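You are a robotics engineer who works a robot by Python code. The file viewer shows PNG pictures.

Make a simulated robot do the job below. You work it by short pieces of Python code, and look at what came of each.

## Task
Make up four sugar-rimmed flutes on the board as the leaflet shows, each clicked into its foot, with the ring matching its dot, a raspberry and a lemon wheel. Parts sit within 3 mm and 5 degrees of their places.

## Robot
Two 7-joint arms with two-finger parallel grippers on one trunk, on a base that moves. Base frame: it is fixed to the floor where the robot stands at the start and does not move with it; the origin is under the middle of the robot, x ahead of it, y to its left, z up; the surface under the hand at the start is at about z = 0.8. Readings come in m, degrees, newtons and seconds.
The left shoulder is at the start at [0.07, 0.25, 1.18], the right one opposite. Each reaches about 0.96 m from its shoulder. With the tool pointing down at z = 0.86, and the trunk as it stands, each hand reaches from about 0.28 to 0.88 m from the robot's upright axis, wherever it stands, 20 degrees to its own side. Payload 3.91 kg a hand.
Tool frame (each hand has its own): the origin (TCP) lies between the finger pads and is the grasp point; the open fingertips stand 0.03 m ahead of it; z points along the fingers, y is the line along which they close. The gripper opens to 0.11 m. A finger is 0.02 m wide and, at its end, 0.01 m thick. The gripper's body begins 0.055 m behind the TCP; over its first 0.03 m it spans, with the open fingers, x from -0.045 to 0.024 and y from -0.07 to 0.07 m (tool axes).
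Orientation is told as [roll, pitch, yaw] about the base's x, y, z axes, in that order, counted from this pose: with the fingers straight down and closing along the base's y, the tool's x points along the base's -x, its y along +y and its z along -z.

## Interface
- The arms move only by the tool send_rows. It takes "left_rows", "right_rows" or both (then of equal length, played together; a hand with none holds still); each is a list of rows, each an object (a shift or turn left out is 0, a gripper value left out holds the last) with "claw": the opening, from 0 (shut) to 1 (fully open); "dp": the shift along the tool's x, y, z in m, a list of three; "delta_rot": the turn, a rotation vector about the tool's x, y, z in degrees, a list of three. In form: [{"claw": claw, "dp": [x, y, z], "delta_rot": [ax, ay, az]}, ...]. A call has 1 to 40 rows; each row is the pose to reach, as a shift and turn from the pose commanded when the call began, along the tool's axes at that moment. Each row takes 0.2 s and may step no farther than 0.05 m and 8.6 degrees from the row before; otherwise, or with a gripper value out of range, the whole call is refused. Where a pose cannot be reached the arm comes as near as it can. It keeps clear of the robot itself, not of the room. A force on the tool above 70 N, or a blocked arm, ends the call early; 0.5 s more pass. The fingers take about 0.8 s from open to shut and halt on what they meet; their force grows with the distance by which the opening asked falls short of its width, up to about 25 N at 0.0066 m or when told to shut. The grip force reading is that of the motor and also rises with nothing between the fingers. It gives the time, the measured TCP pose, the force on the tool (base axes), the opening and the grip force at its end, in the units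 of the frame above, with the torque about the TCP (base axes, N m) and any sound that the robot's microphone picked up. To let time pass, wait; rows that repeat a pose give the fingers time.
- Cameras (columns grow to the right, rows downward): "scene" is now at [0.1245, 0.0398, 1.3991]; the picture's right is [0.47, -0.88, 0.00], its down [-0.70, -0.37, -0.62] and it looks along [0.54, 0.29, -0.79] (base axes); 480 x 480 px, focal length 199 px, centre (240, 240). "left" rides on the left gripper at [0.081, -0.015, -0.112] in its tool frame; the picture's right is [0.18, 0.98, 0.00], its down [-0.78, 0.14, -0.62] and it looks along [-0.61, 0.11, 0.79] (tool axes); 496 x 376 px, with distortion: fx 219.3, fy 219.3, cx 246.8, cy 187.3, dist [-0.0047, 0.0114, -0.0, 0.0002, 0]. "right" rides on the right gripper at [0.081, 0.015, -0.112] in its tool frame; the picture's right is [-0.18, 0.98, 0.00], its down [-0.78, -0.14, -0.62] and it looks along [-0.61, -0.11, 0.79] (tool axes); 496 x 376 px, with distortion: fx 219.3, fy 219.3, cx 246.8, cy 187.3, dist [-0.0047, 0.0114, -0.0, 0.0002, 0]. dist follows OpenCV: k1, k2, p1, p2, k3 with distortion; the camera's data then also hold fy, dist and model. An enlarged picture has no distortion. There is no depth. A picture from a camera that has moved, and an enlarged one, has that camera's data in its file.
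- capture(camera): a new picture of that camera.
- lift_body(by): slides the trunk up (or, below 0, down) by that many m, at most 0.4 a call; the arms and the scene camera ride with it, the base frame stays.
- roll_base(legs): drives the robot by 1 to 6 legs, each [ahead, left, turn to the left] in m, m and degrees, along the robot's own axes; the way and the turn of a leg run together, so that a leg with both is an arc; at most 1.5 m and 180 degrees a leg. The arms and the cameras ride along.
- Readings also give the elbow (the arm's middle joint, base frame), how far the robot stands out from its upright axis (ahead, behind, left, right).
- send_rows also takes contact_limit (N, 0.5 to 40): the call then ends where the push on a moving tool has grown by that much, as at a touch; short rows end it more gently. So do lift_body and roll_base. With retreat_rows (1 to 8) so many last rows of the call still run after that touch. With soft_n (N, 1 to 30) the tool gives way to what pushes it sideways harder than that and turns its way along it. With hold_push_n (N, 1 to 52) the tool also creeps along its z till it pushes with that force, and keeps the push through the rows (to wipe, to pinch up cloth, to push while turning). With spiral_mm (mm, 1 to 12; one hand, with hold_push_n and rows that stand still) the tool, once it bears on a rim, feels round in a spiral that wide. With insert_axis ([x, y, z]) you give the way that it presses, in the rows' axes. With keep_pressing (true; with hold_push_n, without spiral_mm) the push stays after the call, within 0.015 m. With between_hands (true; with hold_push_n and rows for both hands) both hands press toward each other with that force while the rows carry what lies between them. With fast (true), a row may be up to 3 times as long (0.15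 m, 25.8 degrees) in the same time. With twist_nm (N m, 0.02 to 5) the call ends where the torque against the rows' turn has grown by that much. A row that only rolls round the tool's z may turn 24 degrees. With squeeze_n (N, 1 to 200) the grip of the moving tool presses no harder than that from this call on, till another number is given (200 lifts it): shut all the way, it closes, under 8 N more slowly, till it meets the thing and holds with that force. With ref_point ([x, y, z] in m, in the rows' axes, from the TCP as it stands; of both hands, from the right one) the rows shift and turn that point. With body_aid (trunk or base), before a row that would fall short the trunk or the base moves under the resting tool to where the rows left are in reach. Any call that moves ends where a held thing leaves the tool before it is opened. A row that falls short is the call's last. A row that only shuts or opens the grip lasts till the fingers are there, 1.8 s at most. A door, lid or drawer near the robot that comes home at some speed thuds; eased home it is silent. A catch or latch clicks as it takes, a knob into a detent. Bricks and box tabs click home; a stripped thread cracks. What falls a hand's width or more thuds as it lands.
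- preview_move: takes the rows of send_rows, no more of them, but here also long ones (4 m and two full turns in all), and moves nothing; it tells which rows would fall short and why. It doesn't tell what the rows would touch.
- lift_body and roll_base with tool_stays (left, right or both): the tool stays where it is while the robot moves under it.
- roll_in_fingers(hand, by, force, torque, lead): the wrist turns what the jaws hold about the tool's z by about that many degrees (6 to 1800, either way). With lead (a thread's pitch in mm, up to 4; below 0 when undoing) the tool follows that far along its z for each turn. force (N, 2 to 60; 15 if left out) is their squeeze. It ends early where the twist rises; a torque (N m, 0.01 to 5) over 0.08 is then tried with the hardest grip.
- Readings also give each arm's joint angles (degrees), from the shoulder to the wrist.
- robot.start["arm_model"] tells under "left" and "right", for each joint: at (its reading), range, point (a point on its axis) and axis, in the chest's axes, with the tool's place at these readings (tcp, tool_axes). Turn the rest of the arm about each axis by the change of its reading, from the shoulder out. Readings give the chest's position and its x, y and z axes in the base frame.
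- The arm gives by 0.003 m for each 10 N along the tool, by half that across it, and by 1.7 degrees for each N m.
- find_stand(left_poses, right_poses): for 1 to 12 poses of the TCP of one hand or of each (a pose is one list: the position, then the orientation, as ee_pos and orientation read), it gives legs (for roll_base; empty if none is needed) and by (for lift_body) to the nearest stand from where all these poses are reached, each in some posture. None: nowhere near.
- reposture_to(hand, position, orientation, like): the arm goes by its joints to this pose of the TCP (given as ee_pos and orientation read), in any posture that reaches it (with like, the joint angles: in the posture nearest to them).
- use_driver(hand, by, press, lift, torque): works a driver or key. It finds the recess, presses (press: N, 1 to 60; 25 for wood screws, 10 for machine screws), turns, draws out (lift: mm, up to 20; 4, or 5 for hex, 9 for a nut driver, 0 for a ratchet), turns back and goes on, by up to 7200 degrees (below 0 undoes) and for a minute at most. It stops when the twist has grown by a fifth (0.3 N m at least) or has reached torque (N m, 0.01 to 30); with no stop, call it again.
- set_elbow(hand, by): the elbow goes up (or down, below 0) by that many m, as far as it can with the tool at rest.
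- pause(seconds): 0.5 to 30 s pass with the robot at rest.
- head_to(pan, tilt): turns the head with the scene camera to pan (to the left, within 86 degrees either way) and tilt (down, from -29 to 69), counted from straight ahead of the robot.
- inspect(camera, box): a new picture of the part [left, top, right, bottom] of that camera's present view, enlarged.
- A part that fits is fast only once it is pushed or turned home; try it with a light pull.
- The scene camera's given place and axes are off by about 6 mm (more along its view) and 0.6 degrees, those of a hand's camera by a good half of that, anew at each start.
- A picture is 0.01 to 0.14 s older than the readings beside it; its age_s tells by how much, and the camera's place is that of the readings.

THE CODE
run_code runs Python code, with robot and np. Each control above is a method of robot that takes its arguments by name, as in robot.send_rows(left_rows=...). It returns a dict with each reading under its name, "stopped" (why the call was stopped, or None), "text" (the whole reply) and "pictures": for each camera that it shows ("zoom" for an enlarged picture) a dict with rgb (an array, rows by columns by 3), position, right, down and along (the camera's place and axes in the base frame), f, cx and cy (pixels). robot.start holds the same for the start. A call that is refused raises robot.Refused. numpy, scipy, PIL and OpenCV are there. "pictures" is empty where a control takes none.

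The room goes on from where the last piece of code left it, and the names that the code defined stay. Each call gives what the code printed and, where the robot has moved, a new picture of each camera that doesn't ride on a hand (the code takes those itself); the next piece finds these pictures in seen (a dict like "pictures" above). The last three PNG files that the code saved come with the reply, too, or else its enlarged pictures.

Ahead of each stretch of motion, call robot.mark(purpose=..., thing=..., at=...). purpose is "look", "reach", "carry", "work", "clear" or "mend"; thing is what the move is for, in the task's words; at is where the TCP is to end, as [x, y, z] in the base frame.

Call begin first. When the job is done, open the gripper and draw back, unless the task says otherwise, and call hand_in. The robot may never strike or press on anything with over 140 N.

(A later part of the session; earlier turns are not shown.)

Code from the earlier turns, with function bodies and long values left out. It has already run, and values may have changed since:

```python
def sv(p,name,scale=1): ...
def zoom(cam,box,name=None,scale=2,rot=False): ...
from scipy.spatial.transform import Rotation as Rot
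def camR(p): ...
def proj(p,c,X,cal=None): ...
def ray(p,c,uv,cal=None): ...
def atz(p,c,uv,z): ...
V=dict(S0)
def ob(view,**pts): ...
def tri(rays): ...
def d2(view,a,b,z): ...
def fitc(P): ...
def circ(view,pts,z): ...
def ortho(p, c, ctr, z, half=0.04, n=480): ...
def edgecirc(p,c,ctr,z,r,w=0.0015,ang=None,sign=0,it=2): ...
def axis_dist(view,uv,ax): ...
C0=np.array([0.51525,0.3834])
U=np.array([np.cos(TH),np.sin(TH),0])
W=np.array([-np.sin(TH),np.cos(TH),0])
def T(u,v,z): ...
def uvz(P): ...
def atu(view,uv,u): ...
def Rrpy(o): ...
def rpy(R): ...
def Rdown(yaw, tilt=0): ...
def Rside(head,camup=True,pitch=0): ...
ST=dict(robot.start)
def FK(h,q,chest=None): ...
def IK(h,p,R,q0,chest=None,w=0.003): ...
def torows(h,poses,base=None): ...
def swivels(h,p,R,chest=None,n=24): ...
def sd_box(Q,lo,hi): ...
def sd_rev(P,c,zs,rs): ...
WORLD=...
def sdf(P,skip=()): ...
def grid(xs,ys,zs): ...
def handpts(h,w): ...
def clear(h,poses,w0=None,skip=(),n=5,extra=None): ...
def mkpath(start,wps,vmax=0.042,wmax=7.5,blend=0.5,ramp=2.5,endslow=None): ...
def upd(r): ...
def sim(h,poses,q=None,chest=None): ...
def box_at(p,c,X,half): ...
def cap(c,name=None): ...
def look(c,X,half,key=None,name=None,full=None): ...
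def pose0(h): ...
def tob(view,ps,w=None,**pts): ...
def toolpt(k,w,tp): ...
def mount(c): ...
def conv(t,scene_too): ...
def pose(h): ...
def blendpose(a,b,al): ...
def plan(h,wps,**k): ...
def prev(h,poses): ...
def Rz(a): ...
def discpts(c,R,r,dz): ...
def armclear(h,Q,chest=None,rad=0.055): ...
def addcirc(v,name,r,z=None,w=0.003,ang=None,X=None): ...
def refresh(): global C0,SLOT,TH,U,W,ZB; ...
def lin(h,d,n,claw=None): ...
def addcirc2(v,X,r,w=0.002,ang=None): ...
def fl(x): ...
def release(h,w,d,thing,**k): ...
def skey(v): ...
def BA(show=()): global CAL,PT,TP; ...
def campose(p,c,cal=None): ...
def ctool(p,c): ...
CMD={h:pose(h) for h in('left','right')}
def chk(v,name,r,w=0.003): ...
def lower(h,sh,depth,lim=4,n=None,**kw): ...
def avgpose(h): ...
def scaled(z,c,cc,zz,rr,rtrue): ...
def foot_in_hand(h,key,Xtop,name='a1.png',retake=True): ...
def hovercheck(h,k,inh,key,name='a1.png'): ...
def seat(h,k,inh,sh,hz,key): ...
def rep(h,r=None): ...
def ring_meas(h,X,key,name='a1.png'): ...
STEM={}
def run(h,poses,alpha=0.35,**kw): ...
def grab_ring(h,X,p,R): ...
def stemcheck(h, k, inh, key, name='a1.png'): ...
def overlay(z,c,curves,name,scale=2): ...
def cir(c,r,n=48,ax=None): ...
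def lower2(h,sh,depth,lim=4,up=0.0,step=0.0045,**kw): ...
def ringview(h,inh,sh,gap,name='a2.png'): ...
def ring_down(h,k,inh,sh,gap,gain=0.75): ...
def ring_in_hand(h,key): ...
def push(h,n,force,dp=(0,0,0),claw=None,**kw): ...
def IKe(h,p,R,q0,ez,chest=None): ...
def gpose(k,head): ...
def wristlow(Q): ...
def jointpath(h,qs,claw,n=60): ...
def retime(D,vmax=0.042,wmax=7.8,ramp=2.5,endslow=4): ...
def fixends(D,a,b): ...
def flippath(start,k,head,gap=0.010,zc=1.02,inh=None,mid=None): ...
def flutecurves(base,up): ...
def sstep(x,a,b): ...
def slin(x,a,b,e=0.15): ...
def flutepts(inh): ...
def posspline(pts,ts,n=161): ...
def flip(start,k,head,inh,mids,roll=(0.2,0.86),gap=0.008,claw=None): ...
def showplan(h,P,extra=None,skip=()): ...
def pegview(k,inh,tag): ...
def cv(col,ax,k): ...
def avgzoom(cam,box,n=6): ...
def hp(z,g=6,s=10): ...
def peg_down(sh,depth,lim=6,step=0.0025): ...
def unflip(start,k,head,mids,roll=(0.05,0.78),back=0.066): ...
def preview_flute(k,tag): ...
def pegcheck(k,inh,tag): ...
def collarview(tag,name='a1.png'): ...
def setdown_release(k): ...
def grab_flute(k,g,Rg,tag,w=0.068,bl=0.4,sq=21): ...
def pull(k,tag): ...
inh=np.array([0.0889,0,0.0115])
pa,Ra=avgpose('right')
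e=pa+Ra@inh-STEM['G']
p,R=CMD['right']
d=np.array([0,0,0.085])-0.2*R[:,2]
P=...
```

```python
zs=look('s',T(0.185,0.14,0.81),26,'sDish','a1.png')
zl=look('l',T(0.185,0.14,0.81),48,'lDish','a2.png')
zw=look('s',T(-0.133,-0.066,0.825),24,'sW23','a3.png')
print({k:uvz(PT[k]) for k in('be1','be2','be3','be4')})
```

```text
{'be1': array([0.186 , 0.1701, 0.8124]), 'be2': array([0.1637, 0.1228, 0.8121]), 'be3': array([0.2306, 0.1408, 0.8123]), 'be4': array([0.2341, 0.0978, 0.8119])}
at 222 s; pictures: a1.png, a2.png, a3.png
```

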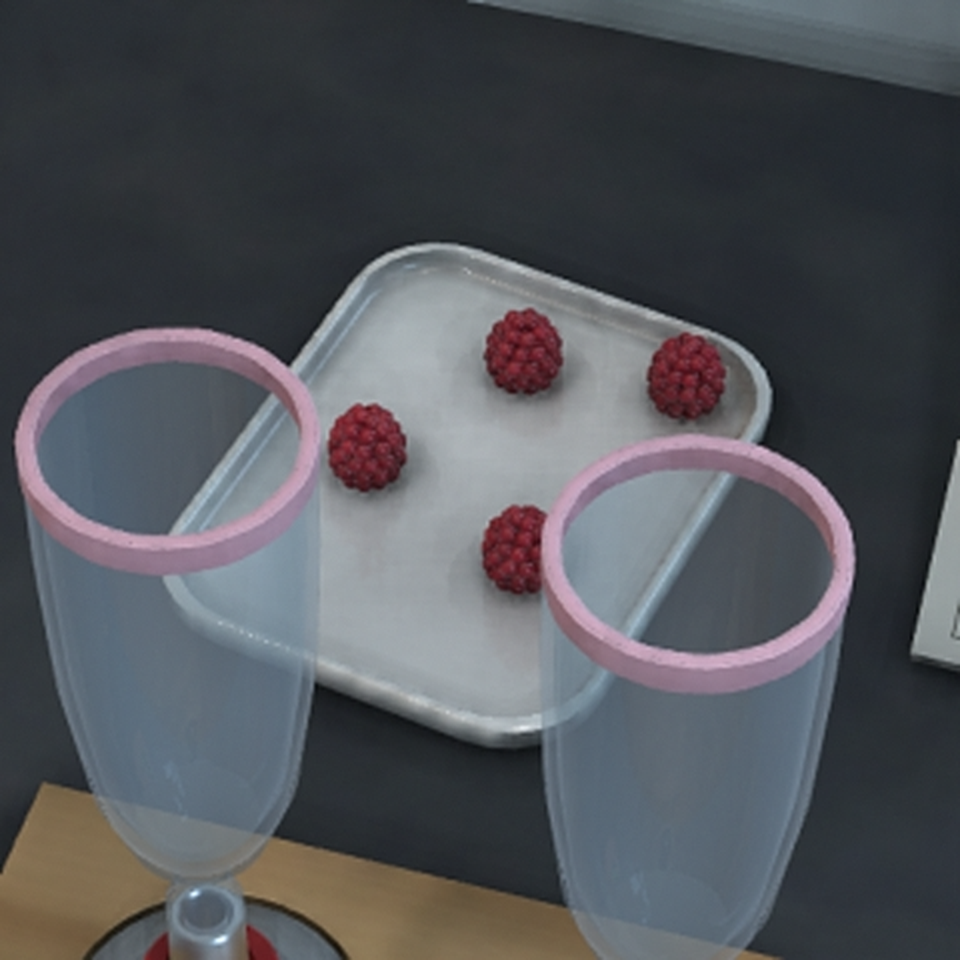

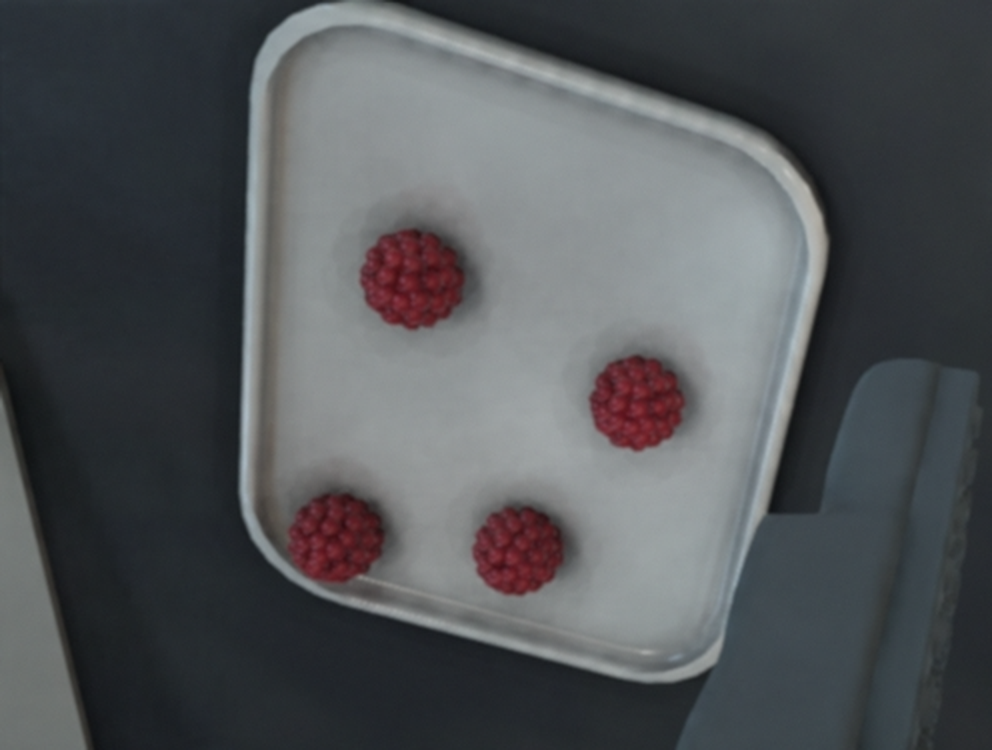

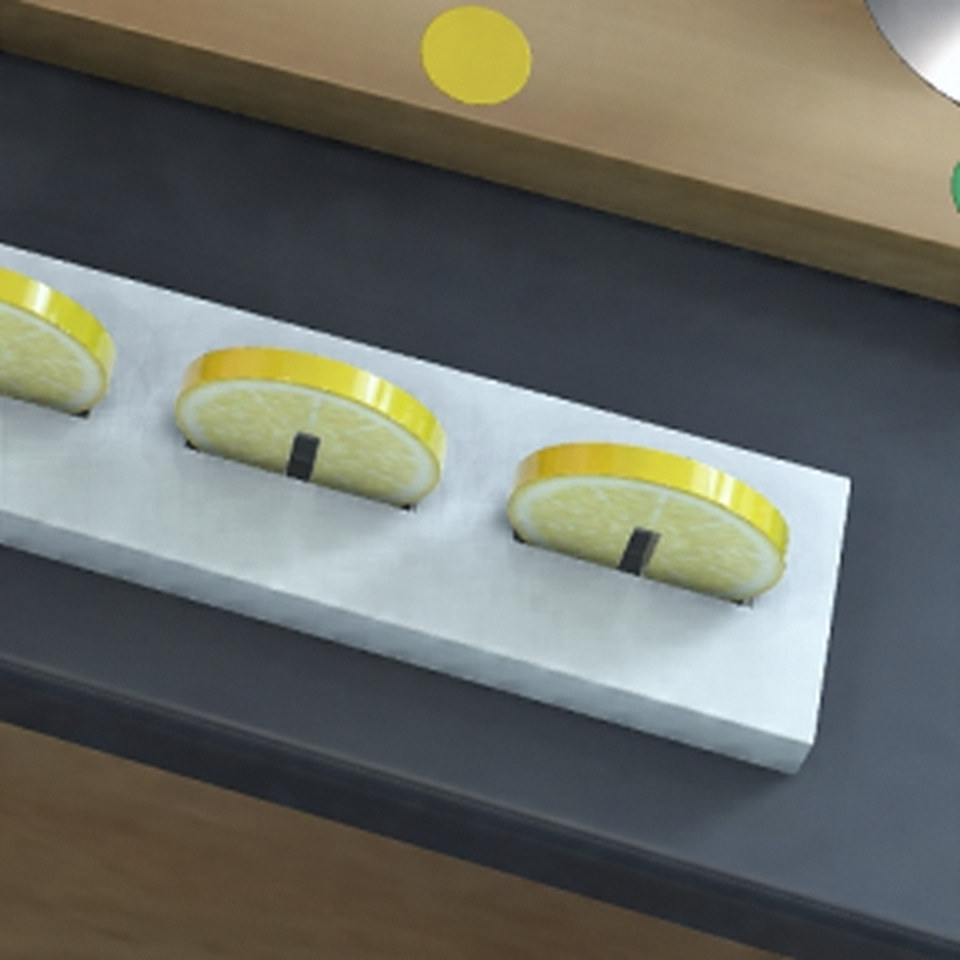

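```python
from scipy import ndimage as ndi
def berrymask(z):
    im=np.asarray(z['rgb']).astype(float);m=(im[...,0]>1.55*im[...,1]+8)&(im[...,0]>1.3*im[...,2])
    return ndi.binary_fill_holes(ndi.binary_closing(m,iterations=2))
def blob(z,c,X,m=None):
    m=berrymask(z) if m is None else m
    lab,n=ndi.label(m);uv=proj(z,c,X)[0];cs=ndi.center_of_mass(m,lab,range(1,n+1));ar=ndi.sum(m,lab,range(1,n+1))
    i=min([j for j in range(n) if ar[j]>150],key=lambda j:np.hypot(cs[j][1]-uv[0],cs[j][0]-uv[1]))
    yy,xx=np.nonzero(lab==i+1);t,_=campose(z,c);d=np.linalg.norm(X-t)
    return np.array([cs[i][1]+.5,cs[i][0]+.5]),2*np.sqrt(ar[i]/np.pi)*d/z['f'],(np.ptp(xx)+1)*d/z['f'],(np.ptp(yy)+1)*d/z['f']
for k in('be1','be2','be3','be4'):
    a=blob(zs,'s',PT[k]);b=blob(zl,'l',PT[k])
    print(k,PT[k],tri([ray(zs,'s',a[0]),ray(zl,'l',b[0])]),atz(zl,'l',b[0],0.812),np.round(a[1:],4),np.round(b[1:],4))
# dish rim
for uv in[(252,100),(243,300),(243,490),(290,578),(400,617),(640,678),(770,480),(822,240),(600,72)]:
    print(uv,uvz(atz(zl,'l',np.array(uv)/2,0.811)))
for uv in[(440,246),(600,293),(730,342),(768,400),(680,550),(500,735),(330,680),(240,450)]:
    print(uv,uvz(atz(zs,'s',np.array(uv)/2,0.811)))
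RIM={}
for k in 'RBYG':
    c=np.r_[WORLD['F'+k][1],1.0115]
    z=avgzoom('scene',box_at(cap('s'),'s',c,15),3);V['rim'+k]=z
    a=edgecirc(z,'s',c,1.0115,0.0285,w=0.0016,ang=np.arange(-70,110,3),it=3)
    b=edgecirc(z,'s',c,1.0115,0.0250,w=0.0014,ang=np.arange(100,280,3),it=3)
    print(k,c,a,b)
    overlay(z,'s',[(cir(c,0.0285,60),'red'),(cir(c,0.025,60),'blue')],'a%d.png'%('RBYG'.index(k)%3+1))
```

```text
be1 [0.6651 0.5812 0.8124] [0.6663 0.5826 0.8098] [0.6648 0.583  0.812 ] [0.0205 0.0191 0.0217] [0.0218 0.0223 0.0223]
be2 [0.652  0.5305 0.8121] [0.6515 0.5322 0.8116] [0.6516 0.5322 0.812 ] [0.0185 0.0161 0.0222] [0.0236 0.0249 0.0239]
be3 [0.7144 0.5608 0.8123] [0.7161 0.5619 0.8095] [0.714  0.5625 0.812 ] [0.0206 0.0201 0.0222] [0.0222 0.0228 0.0223]
be4 [0.7259 0.5192 0.8119] [0.7272 0.52   0.8098] [0.7253 0.5207 0.812 ] [0.0207 0.0195 0.0222] [0.0238 0.0247 0.0231]
(252, 100) [0.1296 0.0959 0.811 ]
(243, 300) [0.1747 0.087  0.811 ]
(243, 490) [0.224  0.0791 0.811 ]
(290, 578) [0.2477 0.0865 0.811 ]
(400, 617) [0.2553 0.1118 0.811 ]
(640, 678) [0.2651 0.1704 0.811 ]
(770, 480) [0.2018 0.2021 0.811 ]
(822, 240) [0.1411 0.2119 0.811 ]
(600, 72) [0.1128 0.1662 0.811 ]
(440, 246) [0.2637 0.1736 0.811 ]
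(600, 293) [0.2584 0.1276 0.811 ]
(730, 342) [0.2503 0.0901 0.811 ]
(768, 400) [0.2325 0.0757 0.811 ]
(680, 550) [0.1754 0.085  0.811 ]
(500, 735) [0.1051 0.1122 0.811 ]
(330, 680) [0.11   0.1567 0.811 ]
(240, 450) [0.1768 0.2019 0.811 ]
R [0.4866 0.5255 1.0115] (array([0.4857, 0.5256]), np.float64(0.027864144862284744), np.float64(0.000374389224354534), 57) (array([0.4857, 0.5255]), np.float64(0.02457842123869074), np.float64(0.0002364822351368241), 60)
B [0.5051 0.4285 1.0115] (array([0.5048, 0.4275]), np.float64(0.027786018768127026), np.float64(0.00035796989717106403), 60) (array([0.5047, 0.4277]), np.float64(0.024438530485700535), np.float64(9.421502614821812e-05), 60)
Y [0.5245 0.3308 1.0115] (array([0.5207, 0.3316]), np.float64(0.030877090381272187), np.float64(0.0007347556167670416), 48) (array([0.5234, 0.3297]), np.float64(0.02449320556184457), np.float64(8.632817638323817e-05), 60)
G [0.5427 0.2323 1.0115] (array([0.5429, 0.2305]), np.float64(0.029493206038079024), np.float64(0.0006602893166021218), 51) (array([0.5409, 0.2323]), np.float64(0.024462636441364632), np.float64(9.144668546708346e-05), 60)
at 222 s; pictures: a2.png, a3.png, a1.png
```

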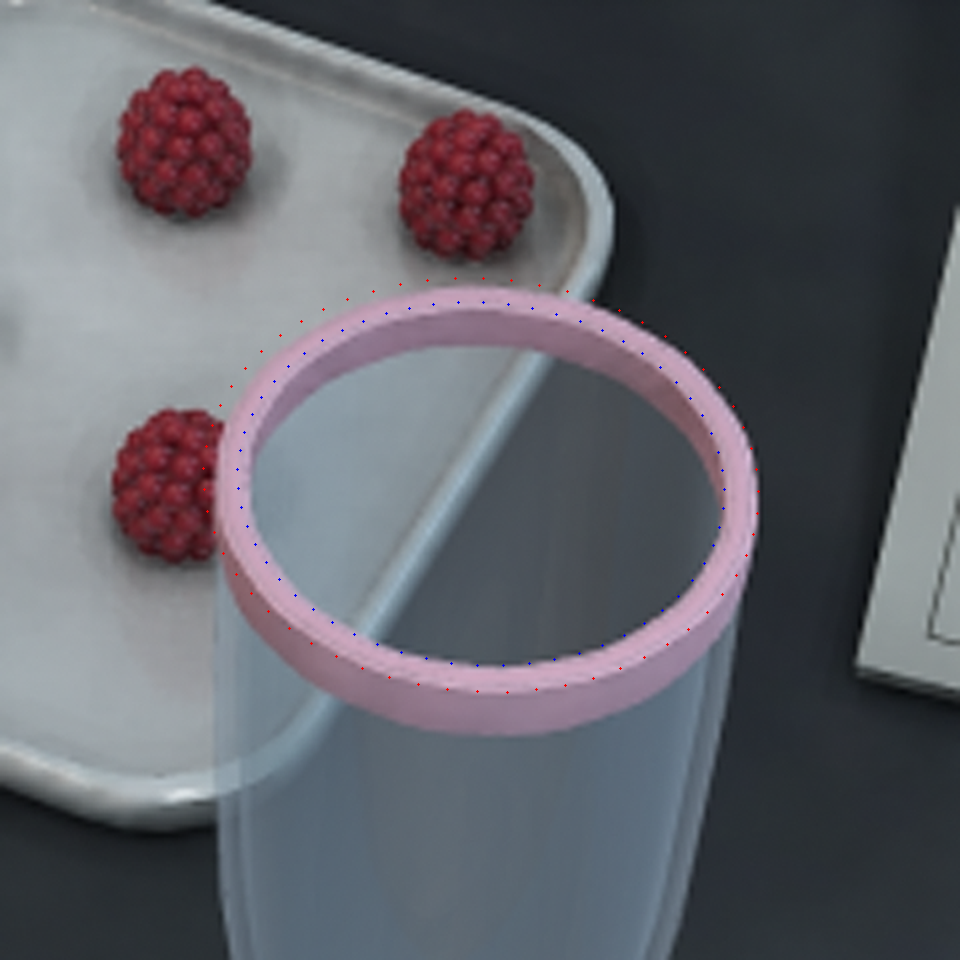

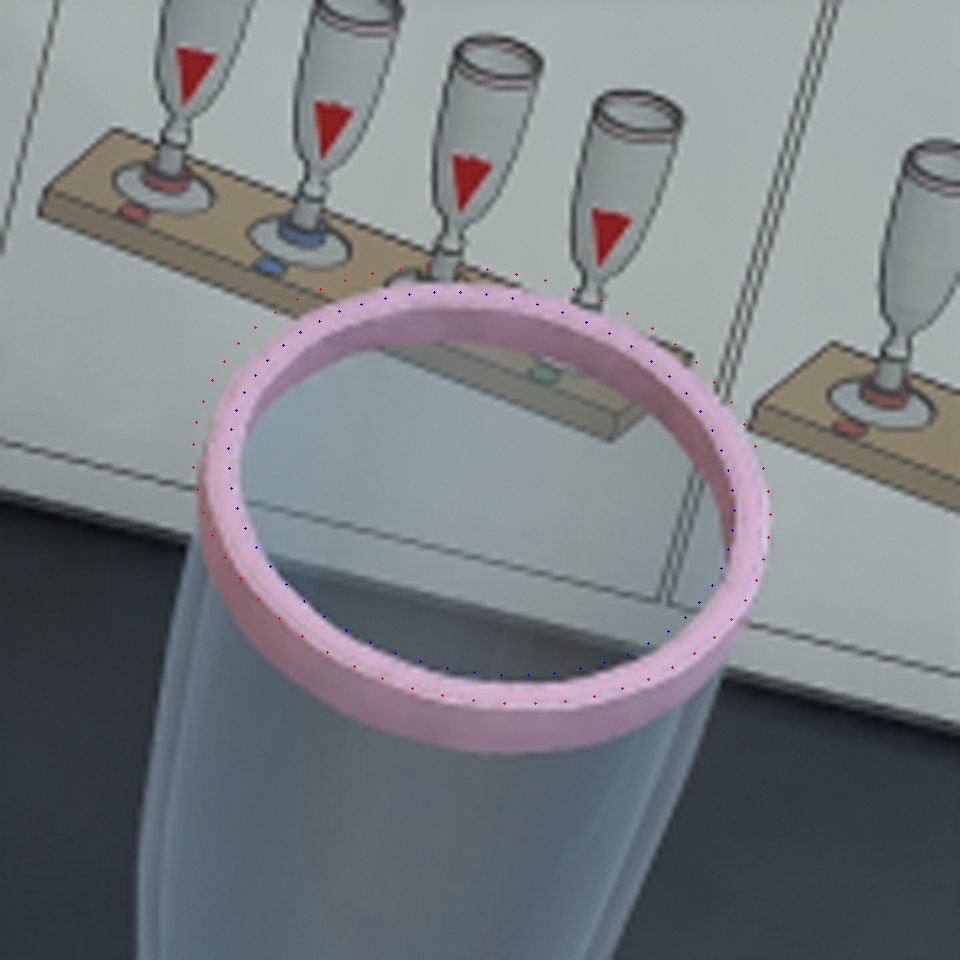

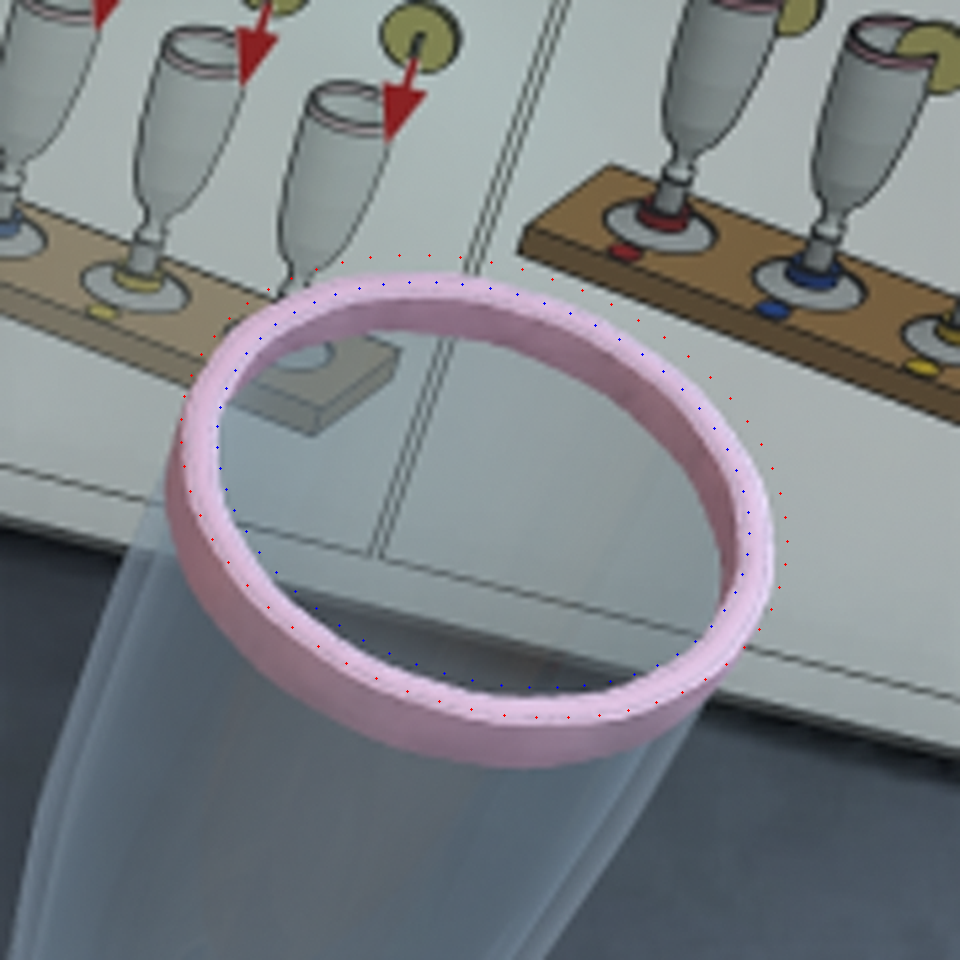

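```python
ZR=1.0115;RI=0.02445;RO=0.0278
RIM={'R':np.array([0.4857,0.5255,ZR]),'B':np.array([0.5047,0.4277,ZR]),'Y':np.array([0.5234,0.3297,ZR]),'G':np.array([0.5409,0.2323,ZR])}
for k in RIM: WORLD['F'+k]=('up',RIM[k][:2])
BE={'be1':np.array([0.6650,0.5821,0.812]),'be2':np.array([0.6518,0.5314,0.812]),'be3':np.array([0.7142,0.5616,0.812]),'be4':np.array([0.7256,0.5200,0.812])}
WORLD.pop('dish')
_sdf0=sdf
DA=np.array([0.987,-0.163]);DB=np.array([0.163,0.987]);DISH=dict(a=(0.0836,0.2338),b=(0.1143,0.2324),r=0.022,top=0.812)
def dishd(P):
    Q=np.c_[(P-np.r_[C0,0])@U,(P-np.r_[C0,0])@W];a=Q@DA-np.mean(DISH['a']);b=Q@DB-np.mean(DISH['b'])
    q=np.c_[abs(a)-(np.ptp(DISH['a'])/2-DISH['r']),abs(b)-(np.ptp(DISH['b'])/2-DISH['r'])]
    return np.linalg.norm(np.maximum(q,0),axis=1)+np.minimum(q.max(1),0)-DISH['r']
HELD=set()
def sdf(P,skip=()):
    o=_sdf0(P,skip);d=dishd(P)
    if 'dish' not in skip:
        q=np.c_[abs(d)-0.003,P[:,2]-DISH['top']];o['dish']=np.linalg.norm(np.maximum(q,0),axis=1)+np.minimum(q.max(1),0)
    for k,c in BE.items():
        if k not in skip:o[k]=np.linalg.norm(P-c,axis=1)-0.0105
    return o
def handpts(h,w,_h=handpts):
    o=_h(h,w);o['tip']=np.vstack([grid(np.linspace(-.01,.01,5),sg*(w/2+np.linspace(0,.01,4)),np.linspace(0.004,.03,5)) for sg in(-1,1)]);return o
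for k in BE:
    for yaw in(-20,2,20):
        R=Rdown(yaw);p=BE[k]+[0,0,-0.0045]-0.03*R[:,2]
        print(k,yaw,clear('left',[(p,R,0.030)],skip=(k,'table'),n=4))
R=Rdown(2);pre=BE['be1']+[0,0,0.0255+0.036]
P=plan('left',[(pre+[-0.012,0.012,0.06],R,0.031),(pre,R,0.031)],endslow=3)
Q=showplan('left',P)
for k in RIM:
    for zt in(1.075,1.022):
        print(k,zt,sim('left',[(np.r_[RIM[k][:2],zt],Rdown(2),None)]*3)[0][-1].round())
```

```text
be1 -20 [(('tip', 'dish'), 3, 0), (('tip', 'be2'), 17, 0), (('fing', 'be2'), 21, 0), (('fing', 'dish'), 23, 0)]
be1 2 [(('tip', 'dish'), 5, 0), (('tip', 'be2'), 15, 0), (('fing', 'be2'), 19, 0), (('fing', 'dish'), 23, 0)]
be1 20 [(('tip', 'dish'), 3, 0), (('tip', 'be2'), 16, 0), (('tip', 'be3'), 21, 0), (('fing', 'be2'), 22, 0)]
be2 -20 [(('tip', 'dish'), 4, 0), (('tip', 'be1'), 17, 0), (('fing', 'be1'), 21, 0), (('fing', 'dish'), 23, 0)]
be2 2 [(('tip', 'dish'), 6, 0), (('tip', 'be1'), 15, 0), (('fing', 'be1'), 19, 0), (('fing', 'dish'), 23, 0)]
be2 20 [(('tip', 'dish'), 5, 0), (('tip', 'be1'), 16, 0), (('fing', 'be1'), 22, 0), (('fing', 'dish'), 23, 0)]
be3 -20 [(('tip', 'be4'), 8, 0), (('tip', 'dish'), 8, 0), (('fing', 'be4'), 17, 0), (('fing', 'dish'), 23, 0)]
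be3 2 [(('tip', 'be4'), 7, 0), (('fing', 'be4'), 15, 0), (('tip', 'dish'), 16, 0), (('fing', 'dish'), 28, 0)]
be3 20 [(('tip', 'be4'), 8, 0), (('tip', 'dish'), 9, 0), (('fing', 'be4'), 15, 0), (('tip', 'be1'), 21, 0)]
be4 -20 [(('body', 'leaf'), -9, 0), (('tip', 'dish'), -3, 0), (('tip', 'be3'), 8, 0), (('fing', 'be3'), 17, 0)]
be4 2 [(('tip', 'dish'), -2, 0), (('body', 'leaf'), -1, 0), (('tip', 'be3'), 7, 0), (('fing', 'be3'), 15, 0)]
be4 20 [(('tip', 'dish'), -2, 0), (('body', 'leaf'), 2, 0), (('tip', 'be3'), 8, 0), (('fing', 'be3'), 15, 0)]
9 rows [(('tip', 'be1'), 25, 8), (('tip', 'be2'), 30, 8), (('tip', 'dish'), 32, 8), (('tip', 'be3'), 39, 8), (('cam', 'FR'), 43, 7), (('tip', 'table'), 44, 8)]
[[ 57.  63. -53. 100.  77. -99.  41.]
 [ 58.  43. -60.  75.  67. -90.  29.]] [ 56.  38. -62.  67.  64. -85.  26.] elbow [0.32 0.71 1.11] 0.0 (np.float64(0.068), 'FR', 8) every row is in reach
R 1.075 [  60.   55.  -55.  116.   79. -106.   56.]
R 1.022 [  55.   55.  -57.  115.   74. -101.   54.]
B 1.075 [  64.   41.  -59.  112.   76. -109.   65.]
B 1.022 [  59.   41.  -60.  111.   71. -105.   63.]
Y 1.075 [  67.   27.  -62.  104.   73. -110.   71.]
Y 1.022 [  62.   28.  -64.  103.   68. -106.   69.]
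G 1.075 [  69.   14.  -65.   93.   70. -109.   74.]
G 1.022 [  65.   14.  -67.   92.   65. -106.   72.]
at 222 s; pictures: scene
```

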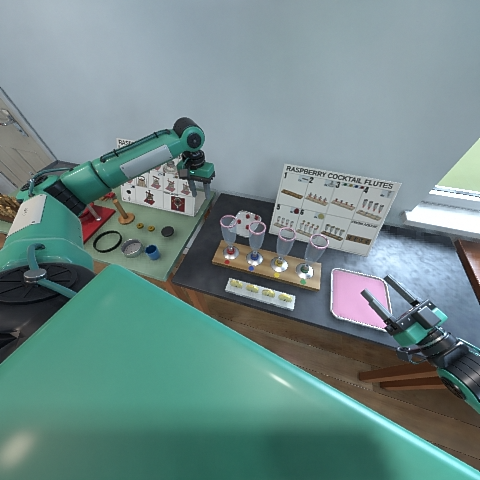

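```python
def Rroll(yaw,a):  # lean about the tool's x
    return Rdown(yaw)@Rot.from_euler('x',a,degrees=True).as_matrix()
for k in BE:
    R=Rdown(2)
    if k=='be4':R=Rroll(2,18);print('z axis',R[:,2])
    p=BE[k]-0.0255*R[:,2]
    Q2,E=sim('left',[(p,R,None)]*3,q=Q[-1]);print(k,Q2[-1].round(),FK('left',Q2[-1])[2][3].round(3),FK('left',Q2[-1])[2][5].round(3),armclear('left',Q2[-1:],rad=0.045),clear('left',[(p,R,0.03)],skip=(k,),n=5))
z=zoom('right',[300,20,496,170],'a1.png',rot=True)
```

```text
be1 [ 54.  36. -63.  63.  63. -81.  24.] [0.321 0.705 1.093] [0.665 0.582 1.028] (np.float64(0.05), 'FR', 0) [(('tip', 'dish'), 5, 0), (('tip', 'table'), 8, 0), (('tip', 'be2'), 15, 0), (('fing', 'be2'), 19, 0), (('fing', 'dish'), 22, 0)]
be2 [ 54.  34. -64.  68.  61. -83.  31.] [0.324 0.694 1.084] [0.652 0.531 1.028] (np.float64(0.019), 'FR', 0) [(('tip', 'dish'), 6, 0), (('tip', 'table'), 8, 0), (('tip', 'be1'), 15, 0), (('fing', 'be1'), 19, 0), (('fing', 'dish'), 23, 0)]
be3 [ 59.  27. -63.  48.  63. -80.  19.] [0.362 0.65  1.101] [0.714 0.562 1.028] (np.float64(0.04), 'FR', 0) [(('tip', 'be4'), 7, 0), (('tip', 'table'), 8, 0), (('fing', 'be4'), 15, 0), (('tip', 'dish'), 16, 0), (('fing', 'dish'), 28, 0)]
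z axis [ 0.0108 -0.3088 -0.9511]
be4 [ 58.  25. -55.  41.  74. -77.   9.] [0.363 0.634 1.09 ] [0.723 0.587 1.017] (np.float64(0.037), 'FR', 0) [(('tip', 'dish'), 0, 0), (('tip', 'table'), 0, 0), (('fing', 'be3'), 3, 0), (('tip', 'be3'), 5, 0), (('fing', 'dish'), 13, 0)]
at 222 s; pictures: a1.png
```

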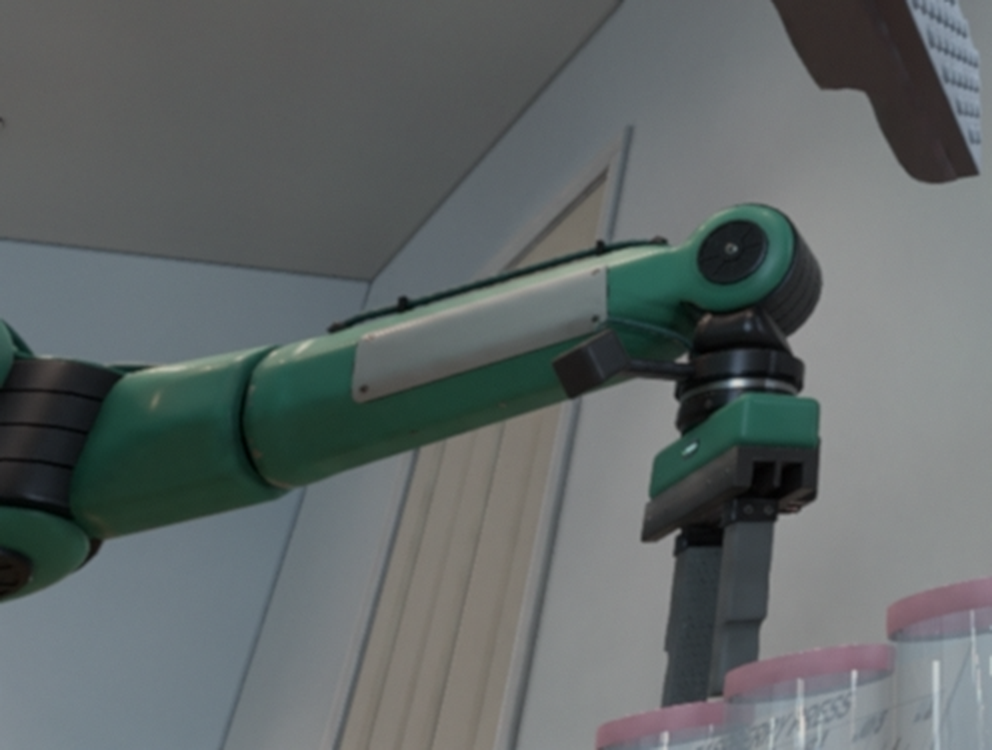

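```python
def rean(h,X):
    pc,Rc=pose(h);pa,Ra=avgpose(h);return pa+Ra@(Rc.T@(X-pc))
def berrylook(k,tag):
    pl=cap('l');z=avgzoom('left',box_at(pl,'l',BE[k]+[0,0,0.016],75),2);V['l'+tag]=z
    b=blob(z,'l',BE[k]);Xc=atz(z,'l',b[0],0.812);X=rean('left',Xc);pa,Ra=avgpose('left');pc,Rc=pose('left')
    print('berry by camera',Xc,'re-anchored',X,'map',BE[k],'size',np.round(b[1:],4),'in tool',Ra.T@(X-pa))
    w=ST['left_opening'];tips=np.array([[x,s*(w/2+t),0.03] for x in(-.01,.01) for s in(-1,1) for t in(0,.01)])
    overlay(z,'l',[(cir(Xc,0.0102,30),'cyan'),(pc+tips@Rc.T,'yellow')],'a1.png')
    return X
R=Rdown(2);pre=BE['be1']+[0,0,0.0255+0.036]
P=plan('left',[(pre+[-0.012,0.012,0.06],R,0.031),(pre,R,0.031)],endslow=3)
robot.mark(purpose='reach',thing='first raspberry',at=fl(BE['be1']+[0,0,0.0255]))
r=run('left',P)
X=berrylook('be1','be1a')
z=look('s',BE['be1']+[0,0,0.02],22,'sbe1a','a2.png')
z=look('l',BE['be4'],45,'lbe4a','a3.png')
```

```text
err mm [-0.9  0.3  0.9] deg [ 0.21  0.05 -0.01]
left t 225.1 cmd [0.6647 0.5822 0.8738] [0.1 0.  2. ] F [0.4, 0.1, -0.1] open 0.0312 grip 0.1 q [ 56.  38. -62.  68.  64. -86.  27.] elb [0.3212, 0.7194, 1.107]
berry by camera [0.6636 0.5813 0.812 ] re-anchored [0.6636 0.5811 0.8138] map [0.665  0.5821 0.812 ] size [0.0199 0.02   0.0213] in tool [ 0.0005 -0.0015  0.0606]
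at 225 s; pictures: scene, a1.png, a2.png, a3.png
```

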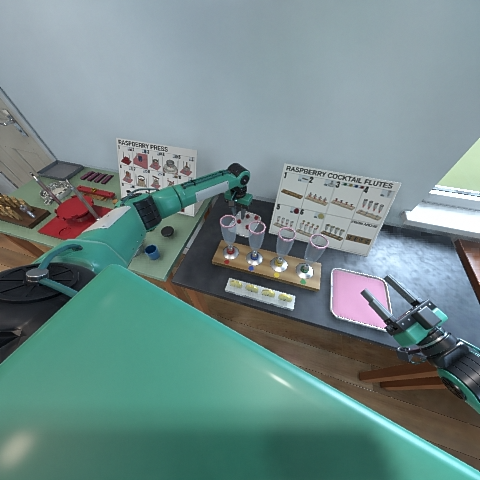

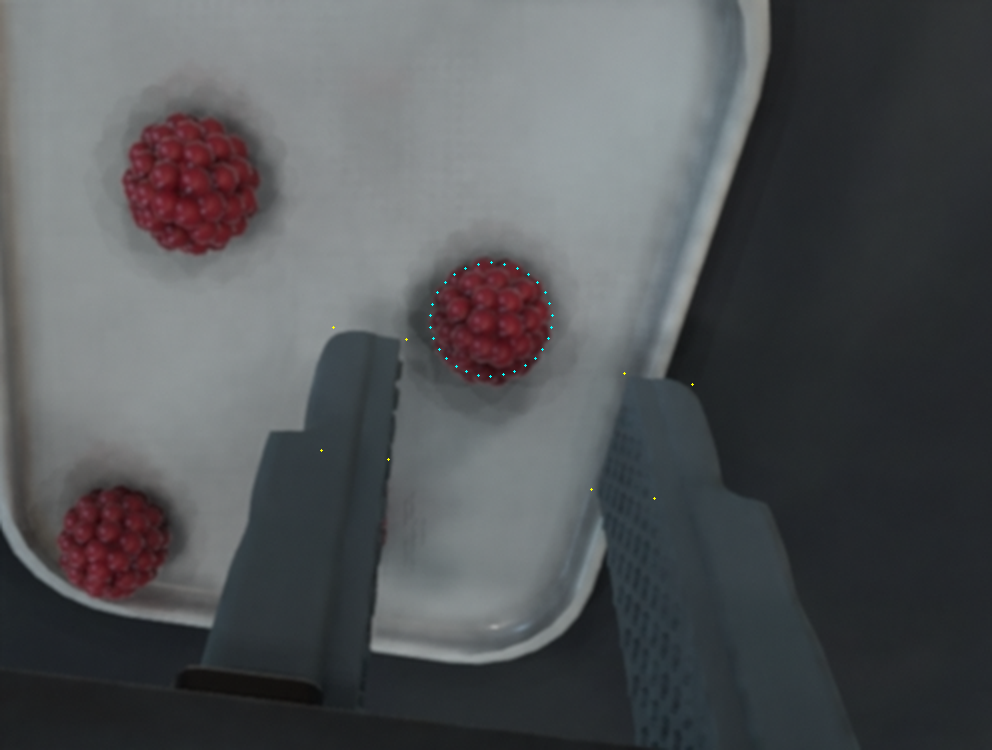

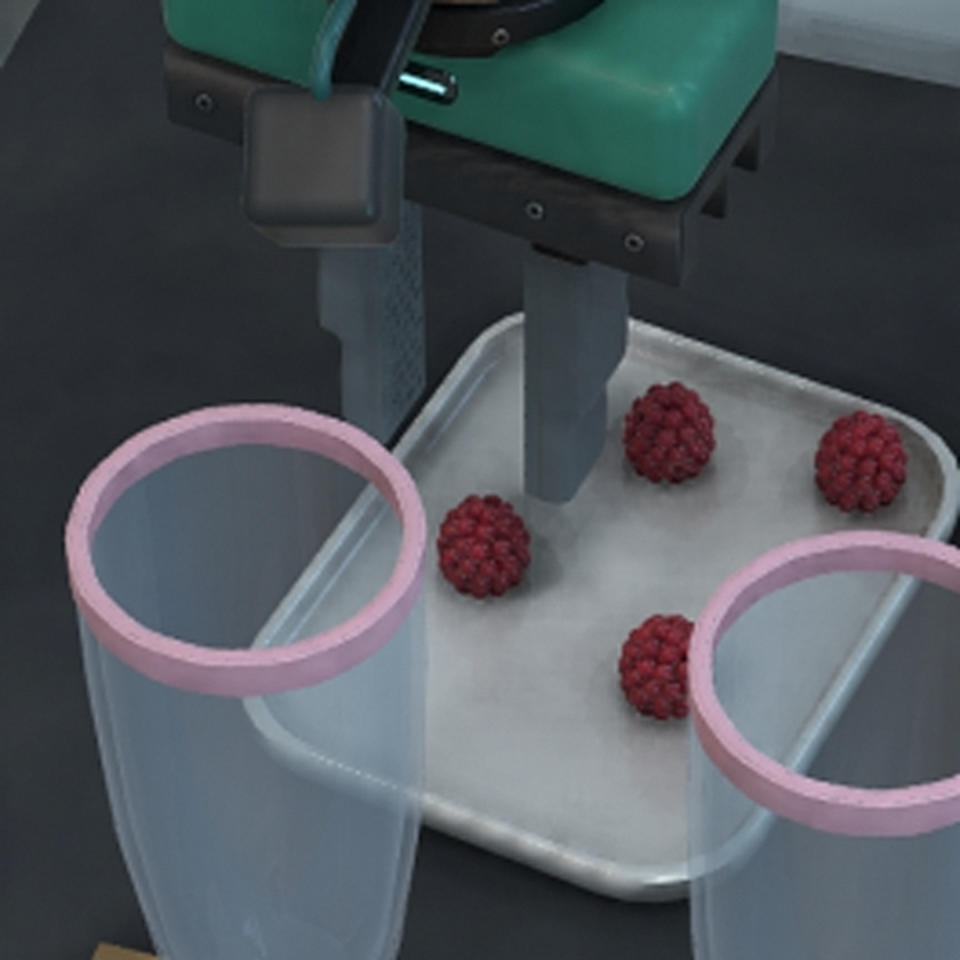

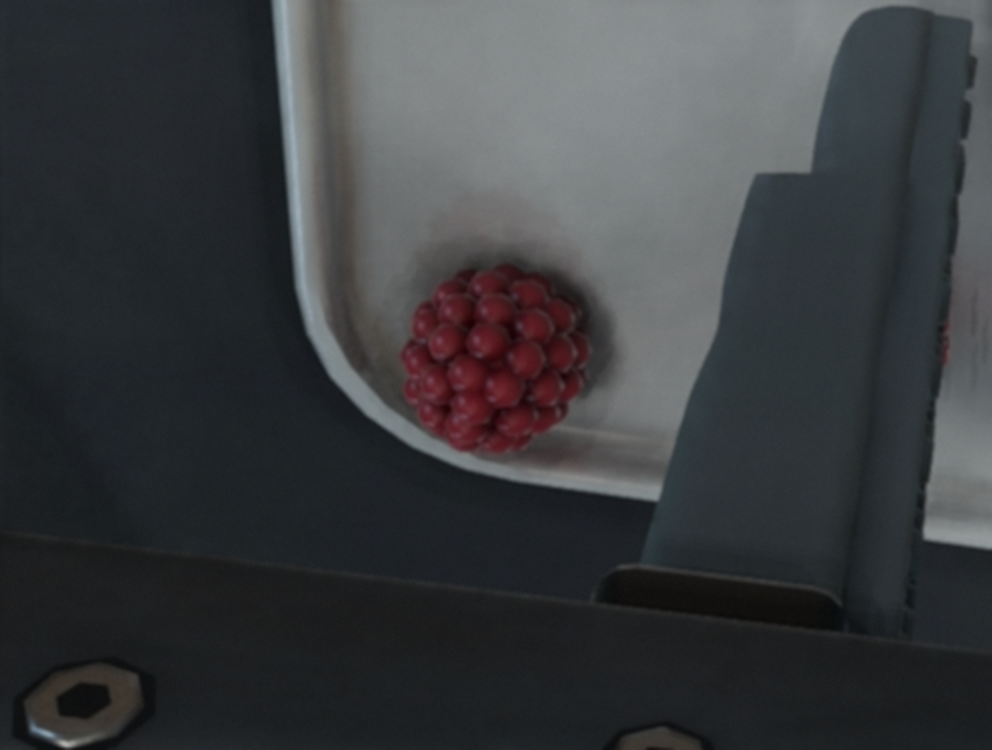

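```python
def grabberry(X,R,tag,w=0.030,dz=0.0255):
    g=X-dz*R[:,2]
    P=plan('left',[(g,R,w)],vmax=0.016,endslow=3);print(len(P),clear('left',P,n=4,skip=(KB,)))
    r=run('left',P+[(g,R,0.0)],squeeze_n=1.5)
    heldview(tag);return r
def heldview(tag,name='a1.png'):
    pc,Rc=pose('left');c=pc+0.0255*Rc[:,2];z=avgzoom('left',box_at(cap('l'),'l',c,50),2);V['l'+tag]=z
    w=ST['left_opening'];tips=np.array([[x,s*(w/2+t),0.03] for x in(-.01,.01) for s in(-1,1) for t in(0,.01)])
    overlay(z,'l',[(cir(c,0.0102,30),'cyan'),(pc+tips@Rc.T,'yellow')],name)
KB='be1';r=grabberry(np.array([0.6645,0.5814,0.812]),Rdown(2),'be1b')
z=look('s',BE['be1']+[0,0,0.01],16,'sbe1b','a2.png')
```

```text
5 [(('tip', 'dish'), 6, 3), (('tip', 'table'), 8, 4), (('tip', 'be2'), 14, 3), (('fing', 'be2'), 19, 4)]
err mm [-0.9  1.  -0.4] deg [0.2  0.04 0.  ]
left t 227.5 cmd [0.6642 0.5818 0.8374] [0.1 0.  2. ] F [0.0, 0.1, -1.0] open 0.0197 grip 2.7 q [ 54.  36. -62.  64.  62. -82.  25.] elb [0.316, 0.7094, 1.0876]
at 228 s; pictures: scene, a1.png, a2.png
```

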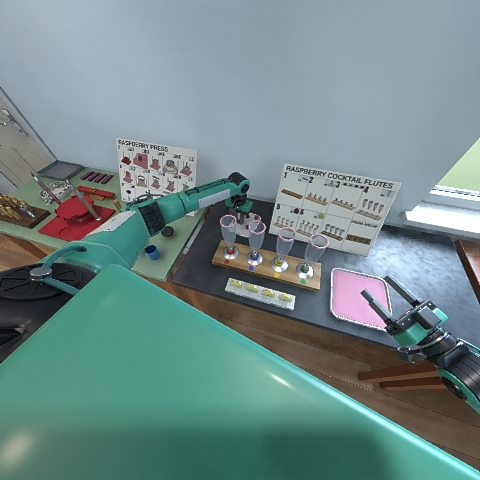

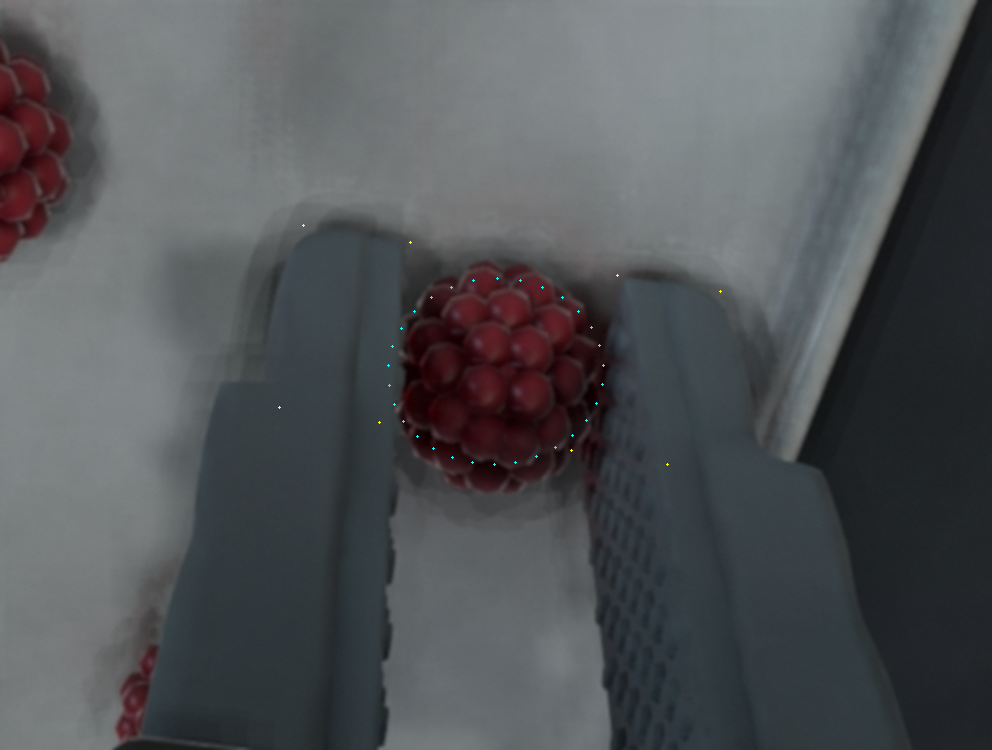

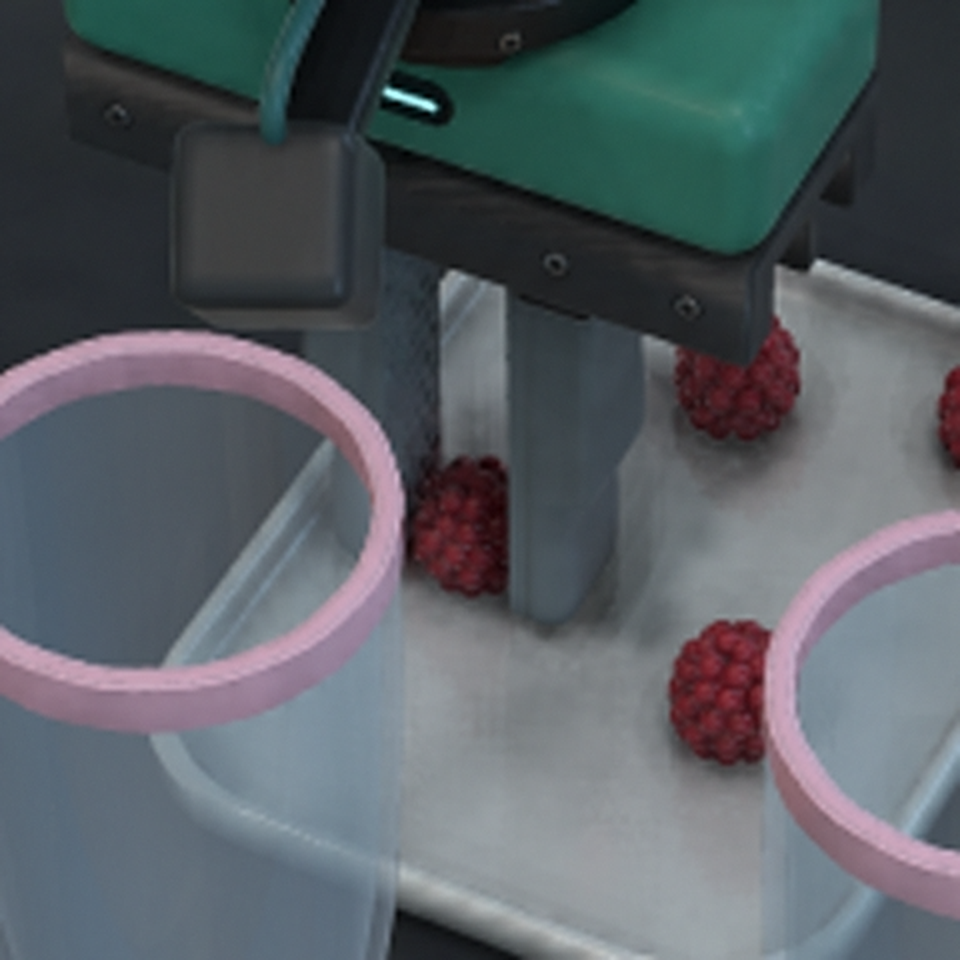

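```python
bpts=np.array([0,0,0.026])+0.0115*np.vstack([np.eye(3),-np.eye(3)])
def arc(p0,p1,top,R0_,R1_,c0,c1,a=0.55,up1=0.02,**k):
    # rise from p0, pass over at height top, come down on p1
    from scipy.interpolate import BSpline
    d=p1-p0;d[2]=0
    C=np.array([p0,p0+[0,0,0.05],np.r_[p0[:2]+0.08*d[:2],p0[2]+0.75*(top-p0[2])],np.r_[p0[:2]+a*d[:2],top+0.005],np.r_[p1[:2]-0.04*d[:2],top],p1])
    sp=BSpline([0,0,0,0,1/3,2/3,1,1,1,1],C,3);S=np.linspace(0,1,120)
    return [(sp(s),blendpose((p0,R0_),(p0,R1_),float(sstep(s,0.15,0.8)))[1],c0+(c1-c0)*s) for s in S]
def rimlook(k,tag,ang=np.arange(100,262,3),name='a1.png'):
    z=avgzoom('left',box_at(cap('l'),'l',RIM[k],85),2);V['l'+tag]=z;pc,Rc=pose('left');pa,Ra=avgpose('left')
    c=RIM[k].copy()
    a=edgecirc(z,'l',c,ZR,RI,w=0.003,ang=ang,it=1);a=edgecirc(z,'l',a[0],ZR,a[1],w=0.001,ang=ang,it=2)
    t,_=campose(z,'l');Xc=t+(np.r_[a[0],ZR]-t)*RI/a[1]
    print('rim fit',a,'scaled',Xc,'in tool',(Rc.T@(np.r_[a[0],ZR]-pc)*1000).round(1),'scaled',(Rc.T@(Xc-pc)*1000).round(1),'by map',(Ra.T@(RIM[k]-pa)*1000).round(1),'cam-avg',((pc-pa)*1000).round(1))
    overlay(z,'l',[(cir(Xc,RI,72),'cyan'),(cir(Xc,RO,72),'lime')],name)
    return Rc.T@(Xc-pc),Rc.T@(np.r_[a[0],ZR]-pc)
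HELD=BE.pop('be1')
p,R=CMD['left'];end=RIM['R']+[0,0,0.045]
P=retime(arc(p,end,1.085,R,R,0,0),vmax=0.044,ramp=2.5,endslow=3.5)
Q=showplan('left',P,bpts,skip=('table','dish'));print(np.array([q[0] for q in P]).round(3))
```

```text
11 rows [(('held', 'FR'), 10, 10), (('tip', 'FR'), 17, 10), (('tip', 'be2'), 21, 0), (('tip', 'be3'), 30, 0), (('held', 'be2'), 32, 0), (('fing', 'be2'), 33, 0)]
[[  55.   37.  -62.   65.   63.  -83.   25.]
 [  63.   46.  -56.   89.   71. -103.   37.]
 [  57.   55.  -54.  115.   77. -105.   55.]] [  57.   55.  -54.  115.   77. -105.   55.] elbow [0.26 0.8  1.16] 0.0 (np.float64(0.055), 'FR', 0) every row is in reach
[[0.664 0.582 0.851]
 [0.662 0.581 0.883]
 [0.658 0.58  0.925]
 [0.65  0.577 0.968]
 [0.636 0.573 1.009]
 [0.613 0.566 1.045]
 [0.58  0.555 1.07 ]
 [0.541 0.543 1.082]
 [0.507 0.532 1.079]
 [0.49  0.527 1.066]
 [0.486 0.526 1.056]]
at 228 s; pictures: scene
```

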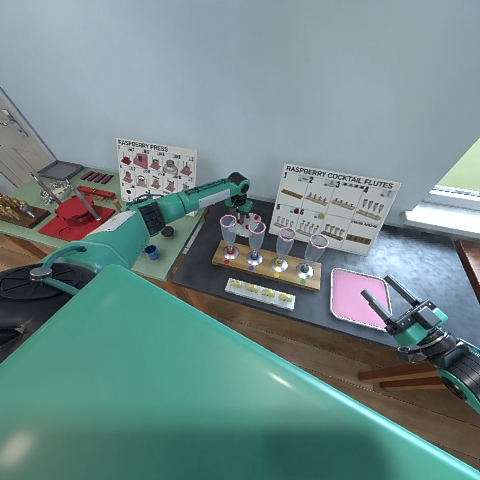

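```python
robot.mark(purpose='carry',thing='raspberry into the red flute',at=fl(RIM['R']+[0,0,0.01]))
r=run('left',[(p+[0,0,0.004],R,0.0)]+P)
a,b=rimlook('R','R1')
def sideview(k,name='a2.png',half=30):
    pr=cap('r');z=zoom('right',box_at(pr,'r',RIM[k]+[0,0,0.005],half),name,rot=True);return z
sideview('R');z=look('s',RIM['R'],18,'sR1','a3.png')
```

```text
err mm [3.5 2.2 0.8] deg [ 0.21 -0.09  0.03]
left t 230.3 cmd [0.4869 0.5263 1.0568] [ 0.1 -0.   2. ] F [0.2, -0.3, 0.3] open 0.0195 grip 3.2 q [  60.   56.  -58.  116.   78. -103.   56.] elb [0.2561, 0.8094, 1.1698]
rim fit (array([0.4846, 0.5273]), np.float64(0.025158452058131244), np.float64(0.0003455484836452747), 44) scaled [0.4825 0.5267 1.0158] in tool [ 4.7 -0.1 45.5] scaled [ 6.8 -0.6 41.1] by map [ 3.6 -2.3 45.7] cam-avg [-0.  -0.3 -0.2]
at 230 s; pictures: scene, a1.png, a2.png, a3.png
```

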